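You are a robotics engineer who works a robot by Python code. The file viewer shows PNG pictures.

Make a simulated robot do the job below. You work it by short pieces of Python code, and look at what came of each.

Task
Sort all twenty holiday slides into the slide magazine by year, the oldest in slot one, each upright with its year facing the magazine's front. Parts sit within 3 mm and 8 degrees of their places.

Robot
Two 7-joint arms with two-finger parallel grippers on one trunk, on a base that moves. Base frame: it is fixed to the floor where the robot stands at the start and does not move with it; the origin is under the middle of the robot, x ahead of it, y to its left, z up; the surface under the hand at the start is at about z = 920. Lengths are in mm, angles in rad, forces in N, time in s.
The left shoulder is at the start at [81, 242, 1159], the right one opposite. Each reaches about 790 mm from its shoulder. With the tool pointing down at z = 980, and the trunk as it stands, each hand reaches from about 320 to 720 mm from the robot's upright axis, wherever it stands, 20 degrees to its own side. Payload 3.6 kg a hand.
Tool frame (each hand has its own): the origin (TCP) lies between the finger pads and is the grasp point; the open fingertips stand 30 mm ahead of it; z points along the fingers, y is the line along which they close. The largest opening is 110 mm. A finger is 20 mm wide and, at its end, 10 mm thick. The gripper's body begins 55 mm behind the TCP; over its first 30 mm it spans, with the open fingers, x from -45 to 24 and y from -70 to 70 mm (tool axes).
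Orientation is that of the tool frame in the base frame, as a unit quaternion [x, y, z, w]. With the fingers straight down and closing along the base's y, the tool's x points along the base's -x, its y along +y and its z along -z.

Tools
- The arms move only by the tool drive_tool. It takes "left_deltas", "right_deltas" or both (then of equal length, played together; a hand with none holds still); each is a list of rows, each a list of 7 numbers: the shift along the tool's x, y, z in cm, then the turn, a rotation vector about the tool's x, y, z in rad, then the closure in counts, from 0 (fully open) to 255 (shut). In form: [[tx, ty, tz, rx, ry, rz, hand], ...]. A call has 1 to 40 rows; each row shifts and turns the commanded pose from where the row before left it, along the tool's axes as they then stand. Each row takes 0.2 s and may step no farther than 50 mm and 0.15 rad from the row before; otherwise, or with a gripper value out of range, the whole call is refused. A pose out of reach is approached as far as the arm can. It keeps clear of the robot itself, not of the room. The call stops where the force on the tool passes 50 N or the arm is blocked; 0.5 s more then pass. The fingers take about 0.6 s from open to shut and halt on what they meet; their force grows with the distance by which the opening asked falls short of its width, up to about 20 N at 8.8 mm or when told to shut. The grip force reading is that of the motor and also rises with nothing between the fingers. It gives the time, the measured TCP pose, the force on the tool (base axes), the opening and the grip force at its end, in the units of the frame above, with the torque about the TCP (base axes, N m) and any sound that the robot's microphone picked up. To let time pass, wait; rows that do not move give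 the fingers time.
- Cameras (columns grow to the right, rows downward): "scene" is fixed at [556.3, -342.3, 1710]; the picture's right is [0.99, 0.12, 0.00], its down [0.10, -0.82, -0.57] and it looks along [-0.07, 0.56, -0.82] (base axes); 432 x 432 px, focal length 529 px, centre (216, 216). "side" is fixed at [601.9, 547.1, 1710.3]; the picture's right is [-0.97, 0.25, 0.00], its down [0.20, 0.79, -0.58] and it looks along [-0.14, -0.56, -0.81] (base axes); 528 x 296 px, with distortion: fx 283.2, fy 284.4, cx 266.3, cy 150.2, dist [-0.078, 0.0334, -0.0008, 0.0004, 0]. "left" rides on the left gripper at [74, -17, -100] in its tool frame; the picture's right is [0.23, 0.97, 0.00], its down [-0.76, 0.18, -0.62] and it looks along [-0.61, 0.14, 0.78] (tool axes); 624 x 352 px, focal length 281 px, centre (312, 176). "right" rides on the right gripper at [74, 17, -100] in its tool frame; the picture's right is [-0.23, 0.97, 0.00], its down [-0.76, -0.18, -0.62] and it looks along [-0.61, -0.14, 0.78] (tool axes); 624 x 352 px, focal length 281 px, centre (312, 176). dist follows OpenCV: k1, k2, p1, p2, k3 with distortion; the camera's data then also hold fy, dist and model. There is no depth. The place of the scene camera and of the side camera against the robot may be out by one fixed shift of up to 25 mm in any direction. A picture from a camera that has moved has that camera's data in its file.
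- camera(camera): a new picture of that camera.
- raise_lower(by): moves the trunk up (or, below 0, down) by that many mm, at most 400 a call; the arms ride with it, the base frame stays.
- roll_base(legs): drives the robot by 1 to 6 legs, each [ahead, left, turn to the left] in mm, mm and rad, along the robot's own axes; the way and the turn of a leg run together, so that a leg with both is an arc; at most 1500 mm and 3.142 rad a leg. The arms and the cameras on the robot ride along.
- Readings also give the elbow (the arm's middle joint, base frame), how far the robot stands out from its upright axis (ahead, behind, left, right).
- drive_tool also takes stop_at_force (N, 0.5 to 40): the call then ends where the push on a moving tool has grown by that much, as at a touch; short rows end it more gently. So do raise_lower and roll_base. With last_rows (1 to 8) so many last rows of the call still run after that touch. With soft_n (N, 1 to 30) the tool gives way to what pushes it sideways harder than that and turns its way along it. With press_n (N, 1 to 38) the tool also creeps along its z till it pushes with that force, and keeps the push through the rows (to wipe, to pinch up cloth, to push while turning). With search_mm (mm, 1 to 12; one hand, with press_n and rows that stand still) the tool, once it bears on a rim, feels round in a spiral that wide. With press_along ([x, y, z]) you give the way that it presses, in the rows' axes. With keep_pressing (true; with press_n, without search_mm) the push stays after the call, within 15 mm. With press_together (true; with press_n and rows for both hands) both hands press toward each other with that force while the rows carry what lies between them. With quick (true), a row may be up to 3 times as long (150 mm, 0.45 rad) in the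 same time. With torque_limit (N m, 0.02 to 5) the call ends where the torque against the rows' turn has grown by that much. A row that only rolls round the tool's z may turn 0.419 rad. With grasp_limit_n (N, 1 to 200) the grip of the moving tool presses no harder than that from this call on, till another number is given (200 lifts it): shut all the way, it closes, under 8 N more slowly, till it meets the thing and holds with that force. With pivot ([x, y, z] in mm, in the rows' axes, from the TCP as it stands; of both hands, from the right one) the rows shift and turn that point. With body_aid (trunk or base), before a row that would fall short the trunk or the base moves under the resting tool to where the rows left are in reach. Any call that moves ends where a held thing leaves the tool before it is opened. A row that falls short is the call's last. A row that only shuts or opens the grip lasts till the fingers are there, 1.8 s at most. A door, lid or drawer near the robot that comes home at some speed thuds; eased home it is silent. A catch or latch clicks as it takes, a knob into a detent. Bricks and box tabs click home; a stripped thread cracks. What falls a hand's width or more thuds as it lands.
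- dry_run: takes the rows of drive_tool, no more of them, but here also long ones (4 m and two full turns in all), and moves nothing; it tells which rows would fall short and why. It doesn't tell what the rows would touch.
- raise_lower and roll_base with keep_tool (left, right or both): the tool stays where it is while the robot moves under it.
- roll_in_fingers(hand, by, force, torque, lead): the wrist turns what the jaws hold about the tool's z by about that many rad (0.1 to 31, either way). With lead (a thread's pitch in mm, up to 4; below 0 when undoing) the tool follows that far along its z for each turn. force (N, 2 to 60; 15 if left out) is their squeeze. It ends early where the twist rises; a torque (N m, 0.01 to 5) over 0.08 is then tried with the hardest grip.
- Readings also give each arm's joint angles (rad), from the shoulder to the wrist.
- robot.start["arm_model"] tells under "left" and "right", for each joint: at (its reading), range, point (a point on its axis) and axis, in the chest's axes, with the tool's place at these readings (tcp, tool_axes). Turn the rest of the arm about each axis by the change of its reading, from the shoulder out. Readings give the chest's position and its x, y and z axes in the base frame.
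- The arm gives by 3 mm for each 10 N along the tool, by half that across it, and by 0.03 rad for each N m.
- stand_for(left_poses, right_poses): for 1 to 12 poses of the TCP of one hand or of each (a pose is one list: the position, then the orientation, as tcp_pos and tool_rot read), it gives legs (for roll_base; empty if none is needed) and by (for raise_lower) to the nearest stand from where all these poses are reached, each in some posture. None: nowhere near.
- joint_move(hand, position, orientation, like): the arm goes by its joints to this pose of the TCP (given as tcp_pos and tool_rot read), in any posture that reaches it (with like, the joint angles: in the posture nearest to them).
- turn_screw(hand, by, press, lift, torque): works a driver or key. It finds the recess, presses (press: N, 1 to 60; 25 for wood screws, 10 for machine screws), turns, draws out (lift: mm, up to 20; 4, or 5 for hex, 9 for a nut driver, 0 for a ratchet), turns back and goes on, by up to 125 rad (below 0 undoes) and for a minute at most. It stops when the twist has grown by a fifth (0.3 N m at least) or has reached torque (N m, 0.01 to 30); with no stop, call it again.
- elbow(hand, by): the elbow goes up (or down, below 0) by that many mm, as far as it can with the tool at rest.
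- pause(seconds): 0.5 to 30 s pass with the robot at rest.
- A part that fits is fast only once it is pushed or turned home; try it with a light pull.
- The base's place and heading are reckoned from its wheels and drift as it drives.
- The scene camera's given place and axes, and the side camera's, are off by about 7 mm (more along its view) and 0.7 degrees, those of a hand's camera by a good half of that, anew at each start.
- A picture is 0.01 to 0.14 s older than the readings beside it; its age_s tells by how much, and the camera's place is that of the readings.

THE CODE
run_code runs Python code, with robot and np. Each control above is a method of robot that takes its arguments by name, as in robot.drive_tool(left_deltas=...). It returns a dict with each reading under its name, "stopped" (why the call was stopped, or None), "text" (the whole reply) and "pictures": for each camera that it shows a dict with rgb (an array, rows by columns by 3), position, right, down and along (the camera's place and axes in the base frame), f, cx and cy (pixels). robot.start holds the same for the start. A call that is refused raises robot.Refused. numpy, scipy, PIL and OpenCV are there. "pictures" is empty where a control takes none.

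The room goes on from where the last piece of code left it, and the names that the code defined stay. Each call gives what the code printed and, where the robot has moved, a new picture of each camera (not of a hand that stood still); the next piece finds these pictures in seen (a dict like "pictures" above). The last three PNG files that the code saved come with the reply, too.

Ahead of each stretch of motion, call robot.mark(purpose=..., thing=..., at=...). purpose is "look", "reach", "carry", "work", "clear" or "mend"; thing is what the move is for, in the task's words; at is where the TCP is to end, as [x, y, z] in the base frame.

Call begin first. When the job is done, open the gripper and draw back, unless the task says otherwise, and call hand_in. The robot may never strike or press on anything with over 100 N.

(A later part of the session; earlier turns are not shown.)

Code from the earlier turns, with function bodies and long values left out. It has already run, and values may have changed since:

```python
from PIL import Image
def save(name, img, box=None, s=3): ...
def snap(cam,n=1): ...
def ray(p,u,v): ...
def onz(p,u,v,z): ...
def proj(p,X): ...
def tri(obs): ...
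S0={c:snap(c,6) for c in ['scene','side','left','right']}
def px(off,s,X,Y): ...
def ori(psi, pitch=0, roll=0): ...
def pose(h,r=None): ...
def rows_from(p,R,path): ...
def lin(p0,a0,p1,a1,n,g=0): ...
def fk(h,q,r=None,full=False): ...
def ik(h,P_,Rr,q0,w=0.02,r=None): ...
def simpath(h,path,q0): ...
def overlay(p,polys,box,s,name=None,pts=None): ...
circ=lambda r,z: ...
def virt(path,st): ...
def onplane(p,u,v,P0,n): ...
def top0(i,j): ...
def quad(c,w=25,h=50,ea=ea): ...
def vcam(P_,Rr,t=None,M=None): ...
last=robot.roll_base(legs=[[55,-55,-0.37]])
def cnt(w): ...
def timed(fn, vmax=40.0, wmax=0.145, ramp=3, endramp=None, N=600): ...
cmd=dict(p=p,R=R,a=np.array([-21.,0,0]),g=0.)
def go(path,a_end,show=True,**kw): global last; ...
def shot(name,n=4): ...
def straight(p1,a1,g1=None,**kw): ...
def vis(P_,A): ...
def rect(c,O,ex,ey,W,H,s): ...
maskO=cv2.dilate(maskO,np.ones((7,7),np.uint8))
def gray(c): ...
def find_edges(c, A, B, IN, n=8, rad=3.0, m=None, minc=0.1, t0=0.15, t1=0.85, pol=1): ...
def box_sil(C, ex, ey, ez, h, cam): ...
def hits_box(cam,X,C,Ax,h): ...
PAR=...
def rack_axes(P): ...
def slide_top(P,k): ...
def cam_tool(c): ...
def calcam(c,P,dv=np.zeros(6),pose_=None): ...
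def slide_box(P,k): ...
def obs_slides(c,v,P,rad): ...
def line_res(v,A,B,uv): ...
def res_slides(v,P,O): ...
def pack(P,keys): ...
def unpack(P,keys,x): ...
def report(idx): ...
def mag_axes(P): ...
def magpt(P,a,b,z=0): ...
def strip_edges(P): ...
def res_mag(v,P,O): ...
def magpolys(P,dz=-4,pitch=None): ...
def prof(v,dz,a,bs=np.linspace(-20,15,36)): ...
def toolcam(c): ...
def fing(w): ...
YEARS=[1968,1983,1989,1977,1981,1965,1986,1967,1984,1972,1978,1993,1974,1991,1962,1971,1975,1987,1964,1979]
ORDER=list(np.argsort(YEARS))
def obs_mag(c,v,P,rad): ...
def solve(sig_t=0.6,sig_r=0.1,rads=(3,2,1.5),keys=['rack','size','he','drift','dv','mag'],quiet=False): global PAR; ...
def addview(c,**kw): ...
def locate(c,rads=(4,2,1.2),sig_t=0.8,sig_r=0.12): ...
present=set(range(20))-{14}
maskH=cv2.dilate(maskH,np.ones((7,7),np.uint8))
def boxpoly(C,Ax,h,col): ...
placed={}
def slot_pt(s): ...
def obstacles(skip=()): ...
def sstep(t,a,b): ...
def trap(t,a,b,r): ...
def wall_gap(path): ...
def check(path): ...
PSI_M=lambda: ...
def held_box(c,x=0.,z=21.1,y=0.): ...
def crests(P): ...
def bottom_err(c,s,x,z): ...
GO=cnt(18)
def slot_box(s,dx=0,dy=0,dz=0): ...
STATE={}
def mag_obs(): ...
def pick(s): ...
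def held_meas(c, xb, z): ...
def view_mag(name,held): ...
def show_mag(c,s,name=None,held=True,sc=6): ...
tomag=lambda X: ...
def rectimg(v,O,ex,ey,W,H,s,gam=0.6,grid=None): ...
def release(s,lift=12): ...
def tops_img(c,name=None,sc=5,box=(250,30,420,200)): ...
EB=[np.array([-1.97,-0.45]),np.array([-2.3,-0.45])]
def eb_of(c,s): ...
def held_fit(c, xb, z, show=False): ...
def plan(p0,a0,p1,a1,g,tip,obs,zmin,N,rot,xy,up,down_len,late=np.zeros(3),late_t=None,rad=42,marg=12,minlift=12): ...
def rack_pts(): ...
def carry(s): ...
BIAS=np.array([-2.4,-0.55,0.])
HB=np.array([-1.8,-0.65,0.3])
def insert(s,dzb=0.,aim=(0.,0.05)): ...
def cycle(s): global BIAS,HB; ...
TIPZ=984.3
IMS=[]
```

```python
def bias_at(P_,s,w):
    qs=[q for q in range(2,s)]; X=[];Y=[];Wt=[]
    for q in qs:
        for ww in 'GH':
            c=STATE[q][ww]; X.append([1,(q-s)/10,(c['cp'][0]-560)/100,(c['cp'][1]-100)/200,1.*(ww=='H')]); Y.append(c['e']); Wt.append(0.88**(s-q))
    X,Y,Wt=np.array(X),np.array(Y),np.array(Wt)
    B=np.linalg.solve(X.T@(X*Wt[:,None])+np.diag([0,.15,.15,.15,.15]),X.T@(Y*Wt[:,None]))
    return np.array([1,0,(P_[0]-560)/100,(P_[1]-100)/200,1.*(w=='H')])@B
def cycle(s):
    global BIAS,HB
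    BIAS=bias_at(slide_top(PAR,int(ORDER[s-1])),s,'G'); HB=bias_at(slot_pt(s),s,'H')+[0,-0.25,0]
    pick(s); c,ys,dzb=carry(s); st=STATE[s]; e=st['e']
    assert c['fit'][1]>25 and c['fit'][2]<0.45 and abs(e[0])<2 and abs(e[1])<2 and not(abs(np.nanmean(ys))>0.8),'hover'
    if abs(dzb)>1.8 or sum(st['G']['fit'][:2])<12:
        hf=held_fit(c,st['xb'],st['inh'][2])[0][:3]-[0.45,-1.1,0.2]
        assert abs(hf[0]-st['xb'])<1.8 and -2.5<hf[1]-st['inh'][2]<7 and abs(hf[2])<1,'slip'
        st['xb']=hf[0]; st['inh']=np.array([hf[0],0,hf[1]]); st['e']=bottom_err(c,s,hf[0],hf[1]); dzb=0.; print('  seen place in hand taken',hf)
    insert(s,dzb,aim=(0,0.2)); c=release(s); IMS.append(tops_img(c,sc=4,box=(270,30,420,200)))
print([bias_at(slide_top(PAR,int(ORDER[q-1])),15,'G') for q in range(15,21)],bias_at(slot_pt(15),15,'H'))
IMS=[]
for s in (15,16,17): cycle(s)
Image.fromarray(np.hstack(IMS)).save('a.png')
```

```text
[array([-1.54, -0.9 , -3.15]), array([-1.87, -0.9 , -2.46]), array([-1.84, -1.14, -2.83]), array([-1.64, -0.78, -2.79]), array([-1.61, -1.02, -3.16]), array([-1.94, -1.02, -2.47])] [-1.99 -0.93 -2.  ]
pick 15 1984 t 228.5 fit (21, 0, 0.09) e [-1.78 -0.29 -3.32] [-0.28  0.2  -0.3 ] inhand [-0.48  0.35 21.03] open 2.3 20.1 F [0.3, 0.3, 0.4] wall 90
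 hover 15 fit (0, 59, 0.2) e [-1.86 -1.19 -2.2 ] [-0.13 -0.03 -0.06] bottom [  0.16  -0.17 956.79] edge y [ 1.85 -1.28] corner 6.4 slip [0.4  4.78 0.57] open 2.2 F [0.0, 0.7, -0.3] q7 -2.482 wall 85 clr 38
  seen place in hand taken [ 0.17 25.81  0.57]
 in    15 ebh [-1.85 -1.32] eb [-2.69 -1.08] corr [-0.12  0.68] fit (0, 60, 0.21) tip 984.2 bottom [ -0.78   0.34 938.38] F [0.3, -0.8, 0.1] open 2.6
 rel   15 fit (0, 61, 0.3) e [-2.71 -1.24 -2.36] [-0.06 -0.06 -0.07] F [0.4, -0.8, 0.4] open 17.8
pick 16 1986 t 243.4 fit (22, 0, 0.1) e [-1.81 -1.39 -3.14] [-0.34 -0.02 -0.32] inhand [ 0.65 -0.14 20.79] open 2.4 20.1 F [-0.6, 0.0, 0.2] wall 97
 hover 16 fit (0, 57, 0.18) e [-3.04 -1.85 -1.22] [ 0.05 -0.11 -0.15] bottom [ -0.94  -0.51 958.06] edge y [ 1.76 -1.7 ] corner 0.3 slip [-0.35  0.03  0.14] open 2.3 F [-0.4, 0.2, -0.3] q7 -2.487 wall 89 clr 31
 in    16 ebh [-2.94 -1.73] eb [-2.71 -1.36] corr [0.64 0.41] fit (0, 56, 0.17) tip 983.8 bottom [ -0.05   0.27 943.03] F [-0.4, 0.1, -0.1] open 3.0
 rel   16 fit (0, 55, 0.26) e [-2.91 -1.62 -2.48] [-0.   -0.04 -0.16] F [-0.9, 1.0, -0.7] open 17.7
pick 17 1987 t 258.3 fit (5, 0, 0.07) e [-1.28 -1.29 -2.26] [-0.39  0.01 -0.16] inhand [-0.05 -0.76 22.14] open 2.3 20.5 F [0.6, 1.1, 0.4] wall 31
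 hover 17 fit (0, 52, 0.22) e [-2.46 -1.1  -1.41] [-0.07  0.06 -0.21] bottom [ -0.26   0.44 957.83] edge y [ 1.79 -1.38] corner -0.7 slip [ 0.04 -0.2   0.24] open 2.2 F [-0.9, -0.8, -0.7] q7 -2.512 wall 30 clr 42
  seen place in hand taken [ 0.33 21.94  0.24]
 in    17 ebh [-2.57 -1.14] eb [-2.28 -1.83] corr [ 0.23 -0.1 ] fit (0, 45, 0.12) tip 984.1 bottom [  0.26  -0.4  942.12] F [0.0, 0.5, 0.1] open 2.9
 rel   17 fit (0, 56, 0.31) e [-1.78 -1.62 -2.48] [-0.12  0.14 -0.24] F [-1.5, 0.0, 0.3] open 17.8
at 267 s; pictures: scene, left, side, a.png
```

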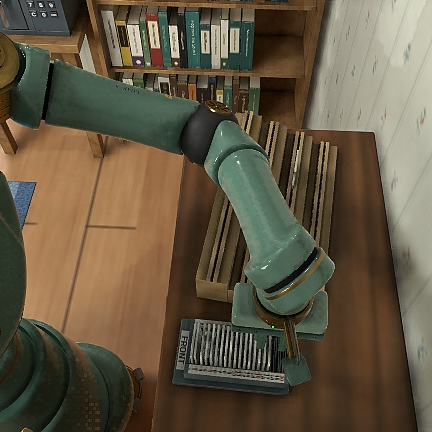

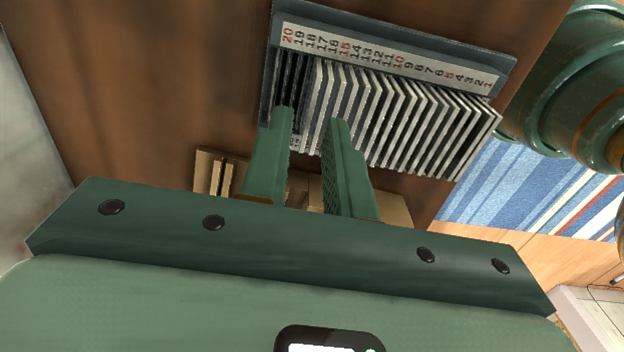

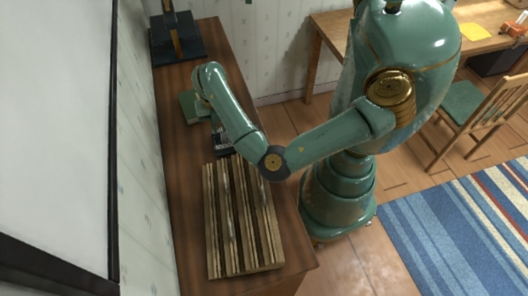

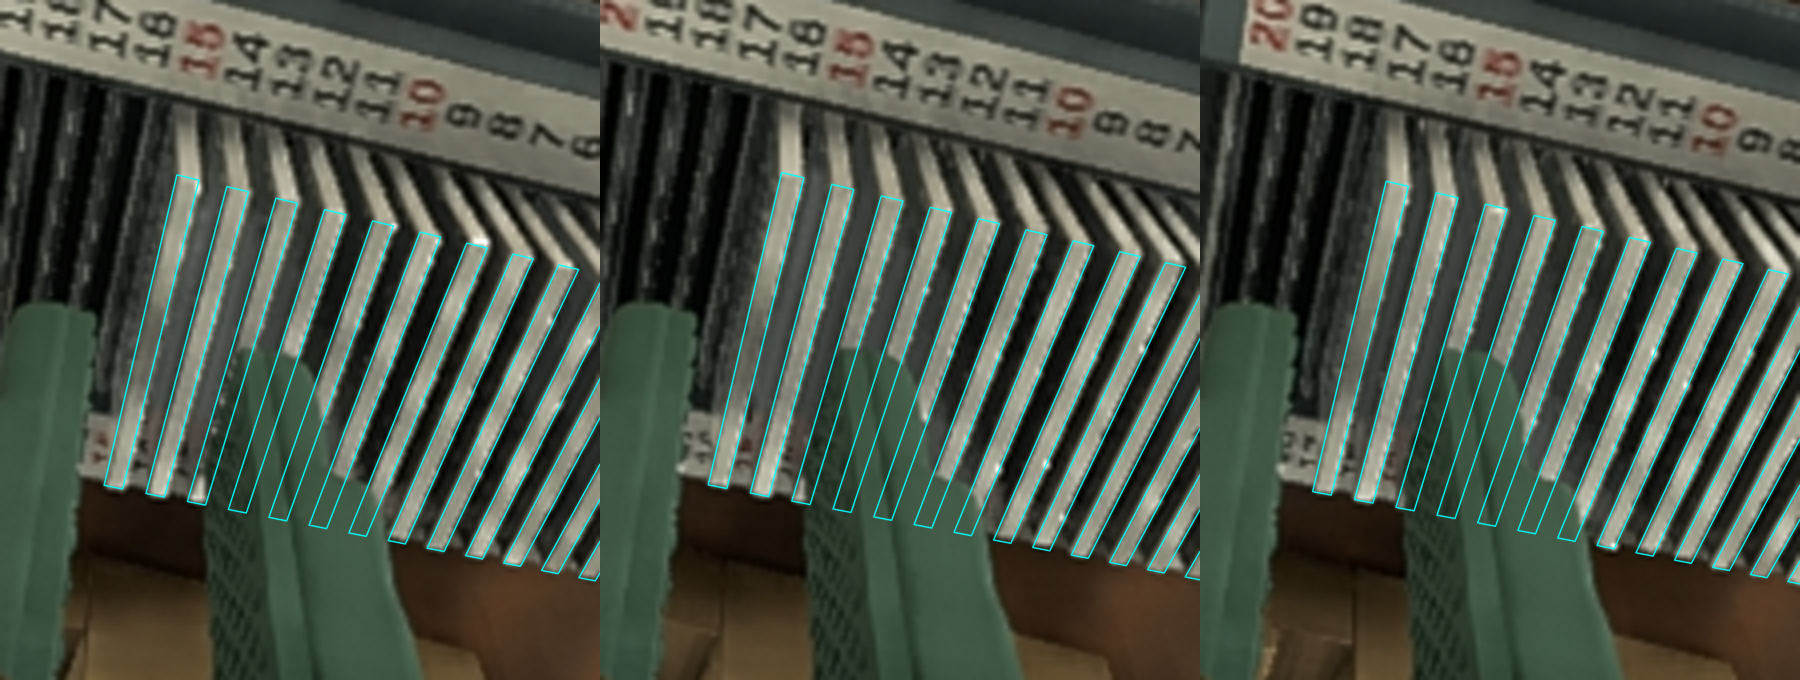

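```python
DEPTH=9.4
def pick(s):
    k=int(ORDER[s-1]); top=slide_top(PAR,k); A=(-90-PAR['rack'][3]+0.25,0,0)
    T=top+[0,0,30-DEPTH]-BIAS
    path=plan(cmd['p'].copy(),cmd['a'],T,A,GO,30,obstacles(skip=(k,)),top[2]+17,27,(0.5,23.1),(0.5,22.5),4,4.,rad=40,marg=17)
    RP=rack_pts()
    for a,_,_ in path[:22]:
        assert np.hypot(*(a-top)[:2])>55 or a[2]-30>top[2]+11, 'low near target'
        D=np.hypot(*(RP[:,:2]-a[:2]).T); assert not (D<32).any() or a[2]-30>RP[D<32,2].max()+12,'low over rack'
    path+=[(path[-1][0],path[-1][1],GO),(path[-1][0],path[-1][1],255)]
    ck=check(path); assert ck[4]=='every row is in reach' and ck[3]>15,ck
    robot.mark(purpose="reach",thing="slide %d"%YEARS[k],at=list(map(float,T)))
    go(path,A,show=False); assert not last['stopped']
    present.discard(k)
    c=shot('G%d'%s,3); c['mask']=maskH; c['present']=sorted(present); locate(c)
    inh=c['M'].inv().apply(top-c['t']); STATE[s]=dict(k=k,inh=inh,G=c)
    print('pick',s,YEARS[k],'t',last['t'],'fit',c['fit'],'e',c['e'],c['er'],'inhand',inh,'open',last['left_opening'],last['left_grip_force'],'F',last['left_force'],'wall',round(ck[3]))
    assert 1.0<last['left_opening']<4,'grip'
    return c
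IMS=[]
for s in (18,19,20): cycle(s)
Image.fromarray(np.hstack(IMS)).save('a.png')
```

```text
pick 18 1989 t 273.3 fit (15, 0, 0.07) e [-1.29 -1.07 -2.89] [-0.03  0.03 -0.42] inhand [ 0.07 -0.4  21.14] open 2.1 20.0 F [-0.3, 0.4, 0.0] wall 103
 hover 18 fit (0, 50, 0.17) e [-1.88 -1.63 -1.76] [-0.03  0.03 -0.3 ] bottom [  0.31  -0.04 957.32] edge y [ 1.73 -1.34] corner -1.0 slip [-0.14 -0.32  0.07] open 2.0 F [-0.3, -0.4, -1.0] q7 -2.527 wall 91 clr 31
 in    18 ebh [-1.96 -1.63] eb [-2.23 -1.34] corr [-0.08 -0.02] fit (0, 49, 0.17) tip 983.5 bottom [ -0.04   0.22 942.34] F [-1.2, -0.7, 0.1] open 2.9
 rel   18 fit (0, 56, 0.29) e [-2.31 -1.22 -2.92] [-0.06 -0.08 -0.24] F [0.0, -0.3, 0.5] open 17.6
pick 19 1991 t 288.1 fit (0, 0, None) e [-0.36 -1.49 -3.52] [-0.14 -0.05 -0.38] inhand [ 0.13 -1.18 20.53] open 2.3 18.9 F [0.8, -0.7, 0.0] wall 51
 hover 19 fit (0, 49, 0.19) e [-2.93 -2.07 -2.43] [-0.42 -0.34 -0.12] bottom [ -0.38  -0.8  956.7 ] edge y [ 1.65 -1.67] corner -1.1 slip [-0.4  -0.01 -0.05] open 2.2 F [0.1, 0.2, 0.4] q7 -2.534 wall 47 clr 38
  seen place in hand taken [-0.14 20.52 -0.05]
 in    19 ebh [-2.56 -2.54] eb [-2.13 -2.1 ] corr [ 0.35 -0.13] fit (0, 45, 0.16) tip 984.6 bottom [  0.4   -0.1  944.07] F [-0.5, 0.0, -0.1] open 2.7
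 rel   19 fit (0, 52, 0.32) e [-2.19 -0.84 -0.04] [-0.42 -0.27 -0.04] F [0.5, 1.0, -0.4] open 17.8
pick 20 1993 t 303.0 fit (0, 0, None) e [-1.06 -2.26 -2.68] [-0.39  0.01 -0.08] inhand [ 0.75 -0.7  20.95] open 2.2 20.0 F [-0.1, 0.7, 1.0] wall 59
 hover 20 fit (0, 52, 0.22) e [-2.09 -0.82 -1.32] [-0.36  0.06 -0.27] bottom [  0.06   0.77 958.04] edge y [ 1.5  -1.54] corner -0.4 slip [-0.81  2.49  0.41] open 2.1 F [0.0, 0.5, 0.4] q7 -2.592 wall 53 clr 33
  seen place in hand taken [ 0.28 23.43  0.41]
 in    20 ebh [-2.19 -1.23] eb [-2.29 -2.04] corr [ 0.01 -1.08] fit (0, 46, 0.18) tip 983.6 bottom [ -0.04  -0.33 940.22] F [-0.2, 0.0, -0.7] open 2.8
 rel   20 fit (0, 55, 0.26) e [-1.59 -1.16 -2.4 ] [-0.17 -0.02 -0.21] F [-0.4, -0.2, -1.1] open 17.8
at 312 s; pictures: scene, left, side, a.png
```

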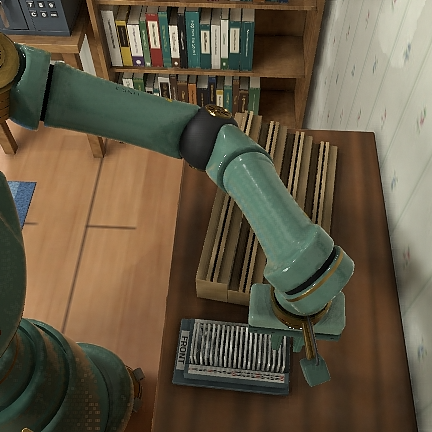

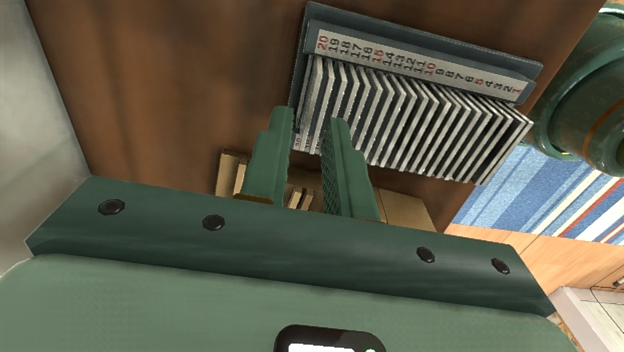

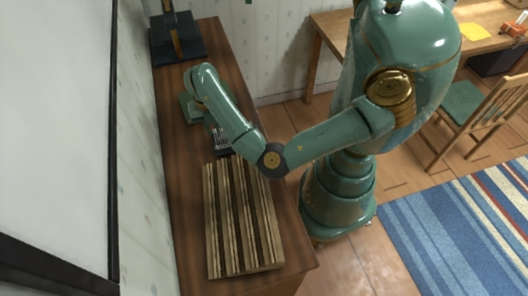

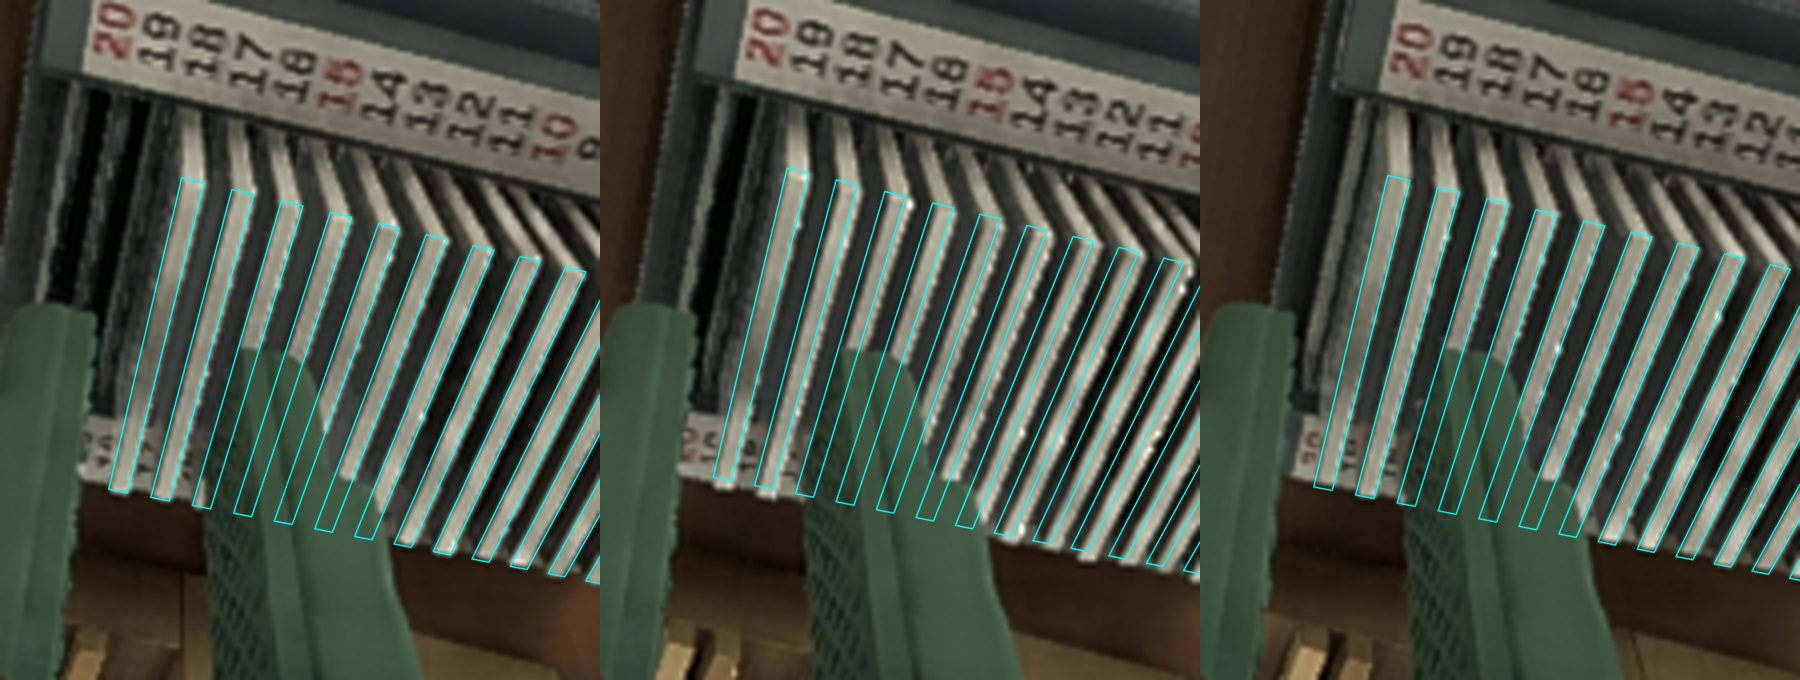

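```python
p0=cmd['p'].copy(); T=np.array([410,-40,1105.]); A=np.array([-255.,0,0]); a0=cmd['a'].copy(); g0=cmd['g']
def fn(s):
    h=sstep(s,0.1,1); v=sstep(s,-0.25,0.8); v=(v-sstep(0,-0.25,0.8))/(1-sstep(0,-0.25,0.8))
    return (np.r_[p0[:2]+(T[:2]-p0[:2])*h,p0[2]+(T[2]-p0[2])*v],a0+(A-a0)*h,float(g0*(1-sstep(s,0.2,0.8))))
path=timed(fn,vmax=35,ramp=3); ck=check(path); print(ck,[a.round() for a,_,_ in path])
assert ck[4]=='every row is in reach'
robot.mark(purpose="clear",thing="slide magazine",at=list(map(float,T)))
go(path,A)
c=shot('END',6); c['mask']=maskO; c['present']=[]; c['occ']=[slot_box(q) for q in placed]; locate(c); print(c['fit'],c['e'])
im1=overlay(c['v'],[],(60,20,300,200),4); im2=tops_img(c,sc=4,box=(60,20,300,200))
Image.fromarray(np.hstack([im1,im2])).save('a.png')
sc_now=snap('scene',6)
Image.fromarray(np.hstack([overlay(S0['scene'],[],(165,280,335,405),5),overlay(sc_now,[],(165,280,335,405),5)])).save('b.png')
Image.fromarray(tops_img(STATE[20]['R'],sc=6,box=(285,10,545,200))).save('c.png')
```

```text
(9, np.float64(34.10282141287951), np.float64(0.038884037004667284), np.float64(134.15899019536403), 'every row is in reach') [array([ 618.,  -75., 1039.]), array([ 603.,  -72., 1056.]), array([ 574.,  -67., 1072.]), array([ 542.,  -62., 1084.]), array([ 510.,  -57., 1093.]), array([ 477.,  -51., 1101.]), array([ 444.,  -46., 1105.]), array([ 421.,  -42., 1105.]), array([ 410.,  -40., 1105.])]
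t 314.0 rows 9 stopped None err [-3.4  0.1 -3. ] [-0.39 -0.13 -0.3 ] F [0.5, 0.0, -0.3] open 109.8 0.0 q [1.569, 0.752, -1.255, 2.334, 2.494, -2.255, -1.696]
(0, 9, 0.05) [-2.37  0.38 -2.83]
at 314 s; pictures: scene, left, side, a.png, b.png, c.png
```

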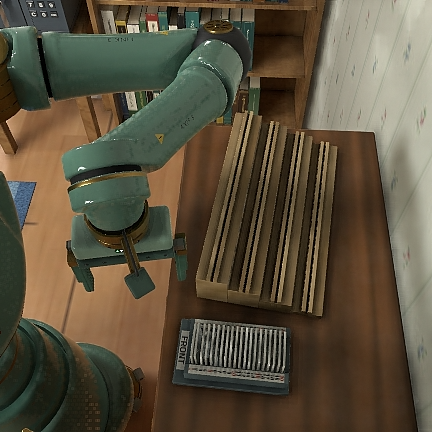

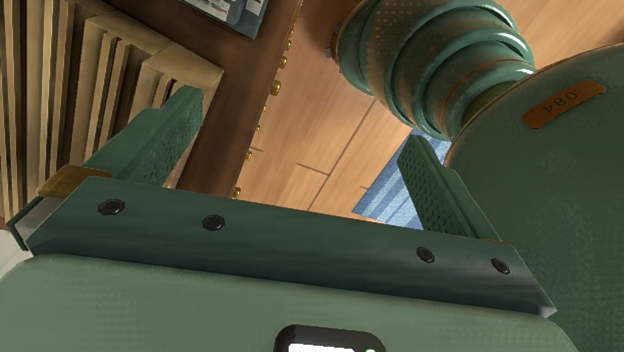

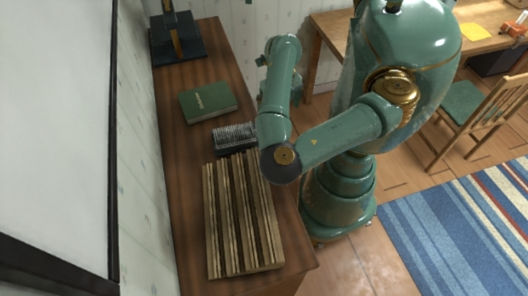

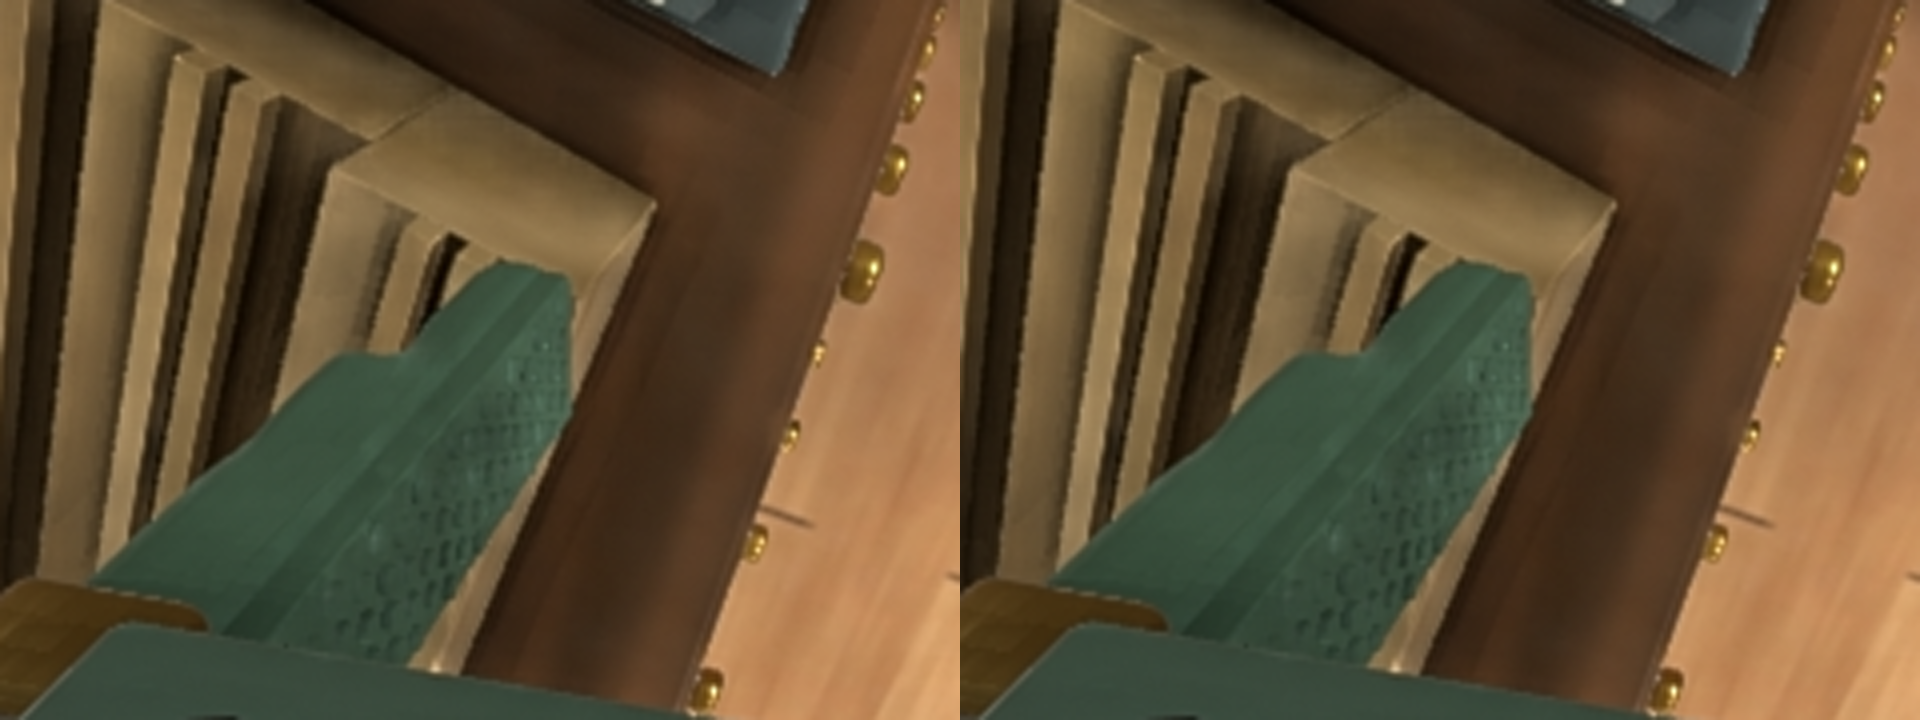

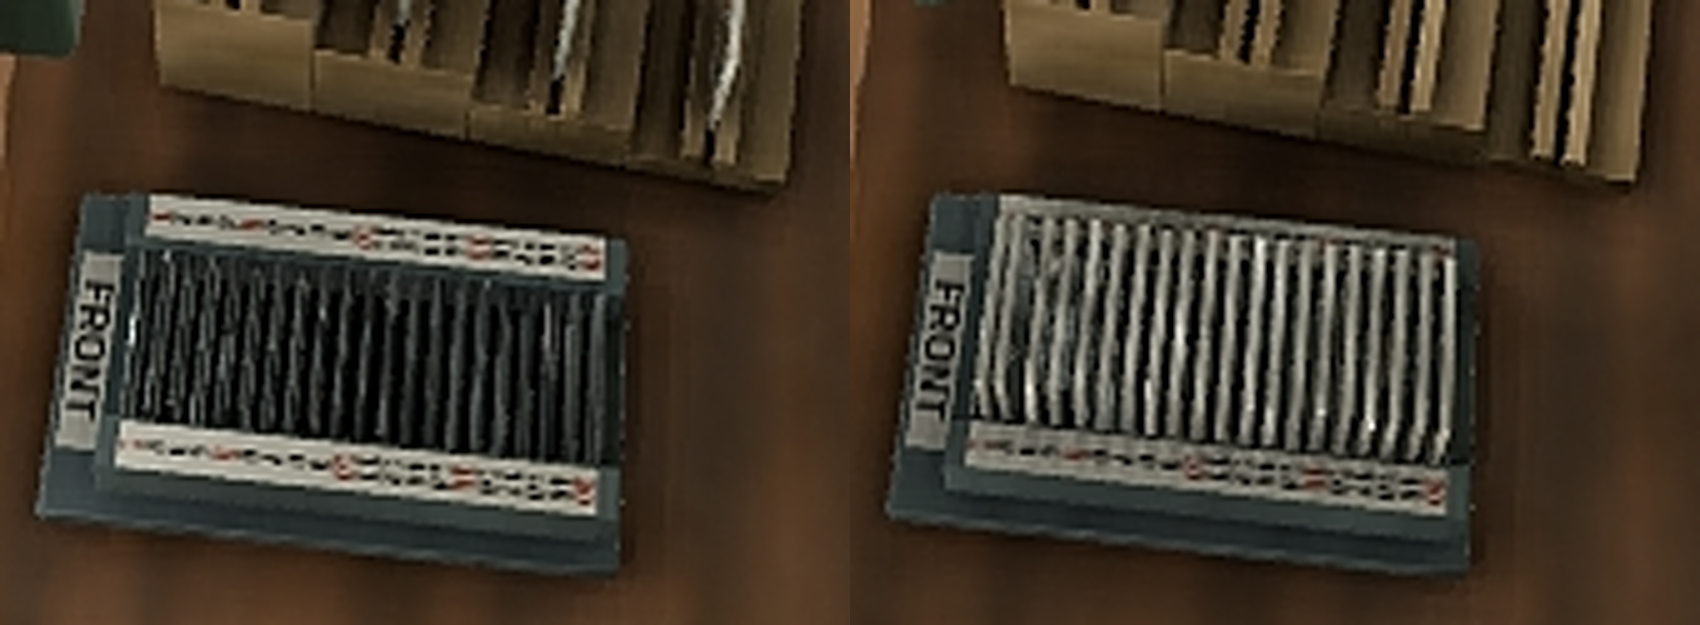

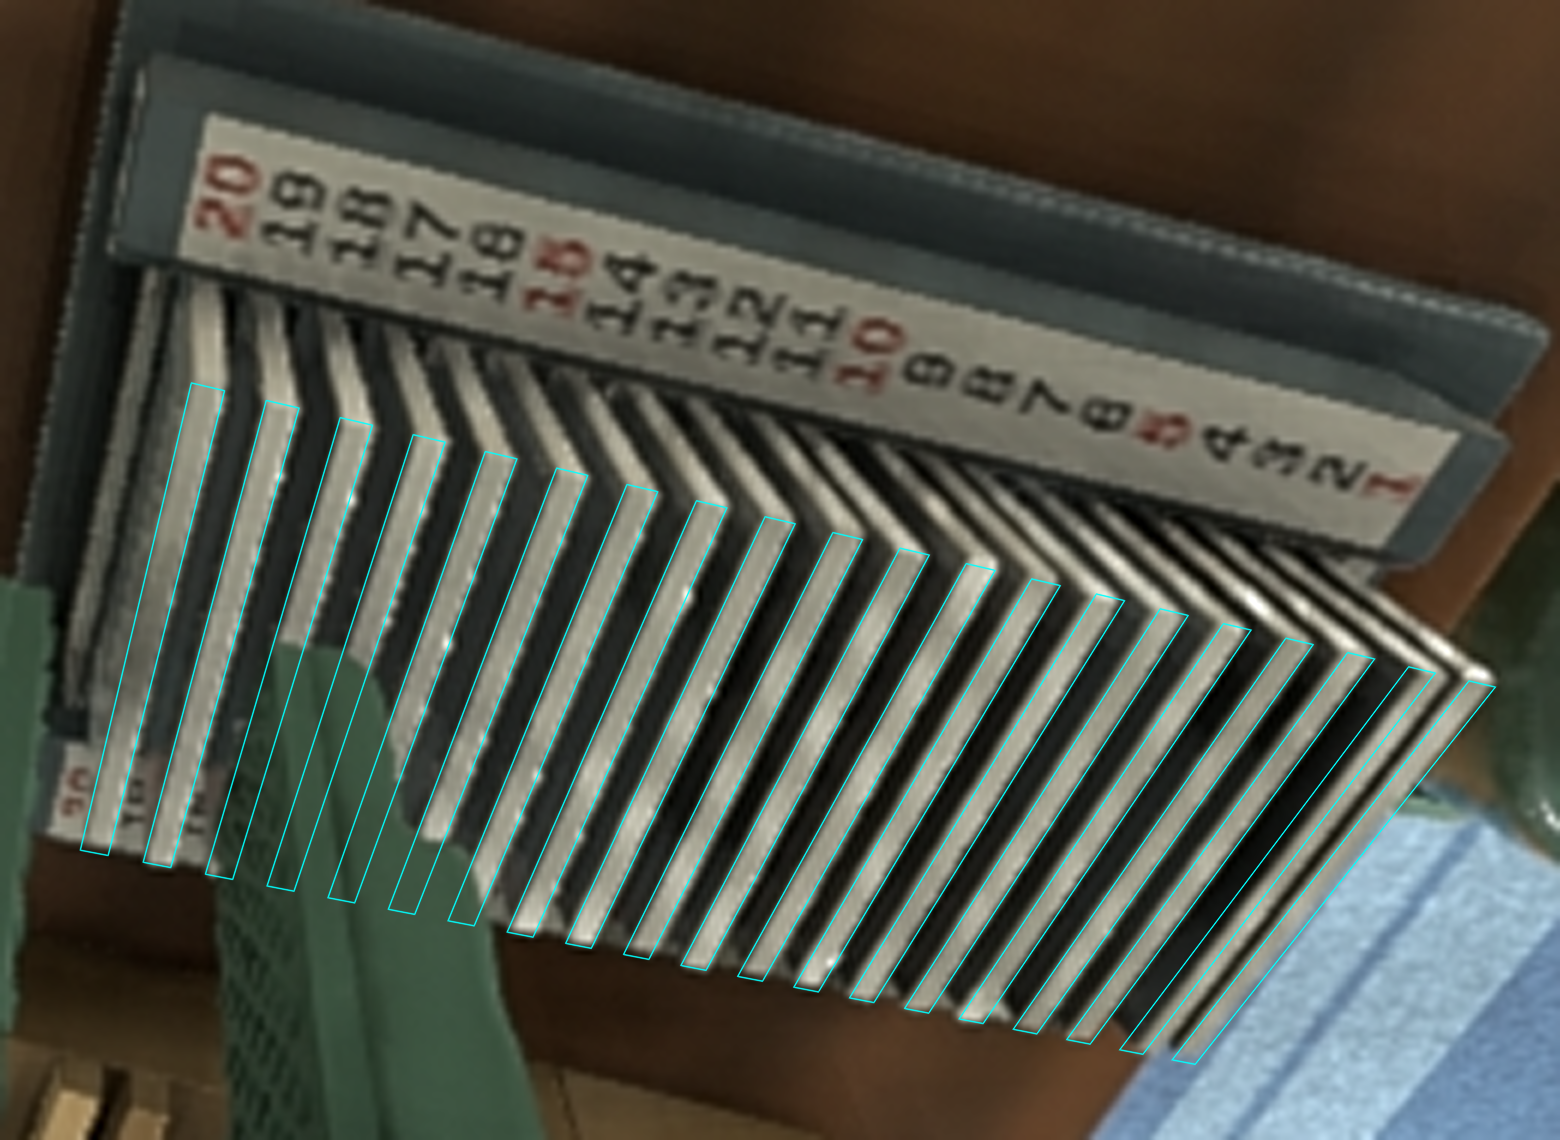

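Request:
hand_in()

```text
Handed in.
```

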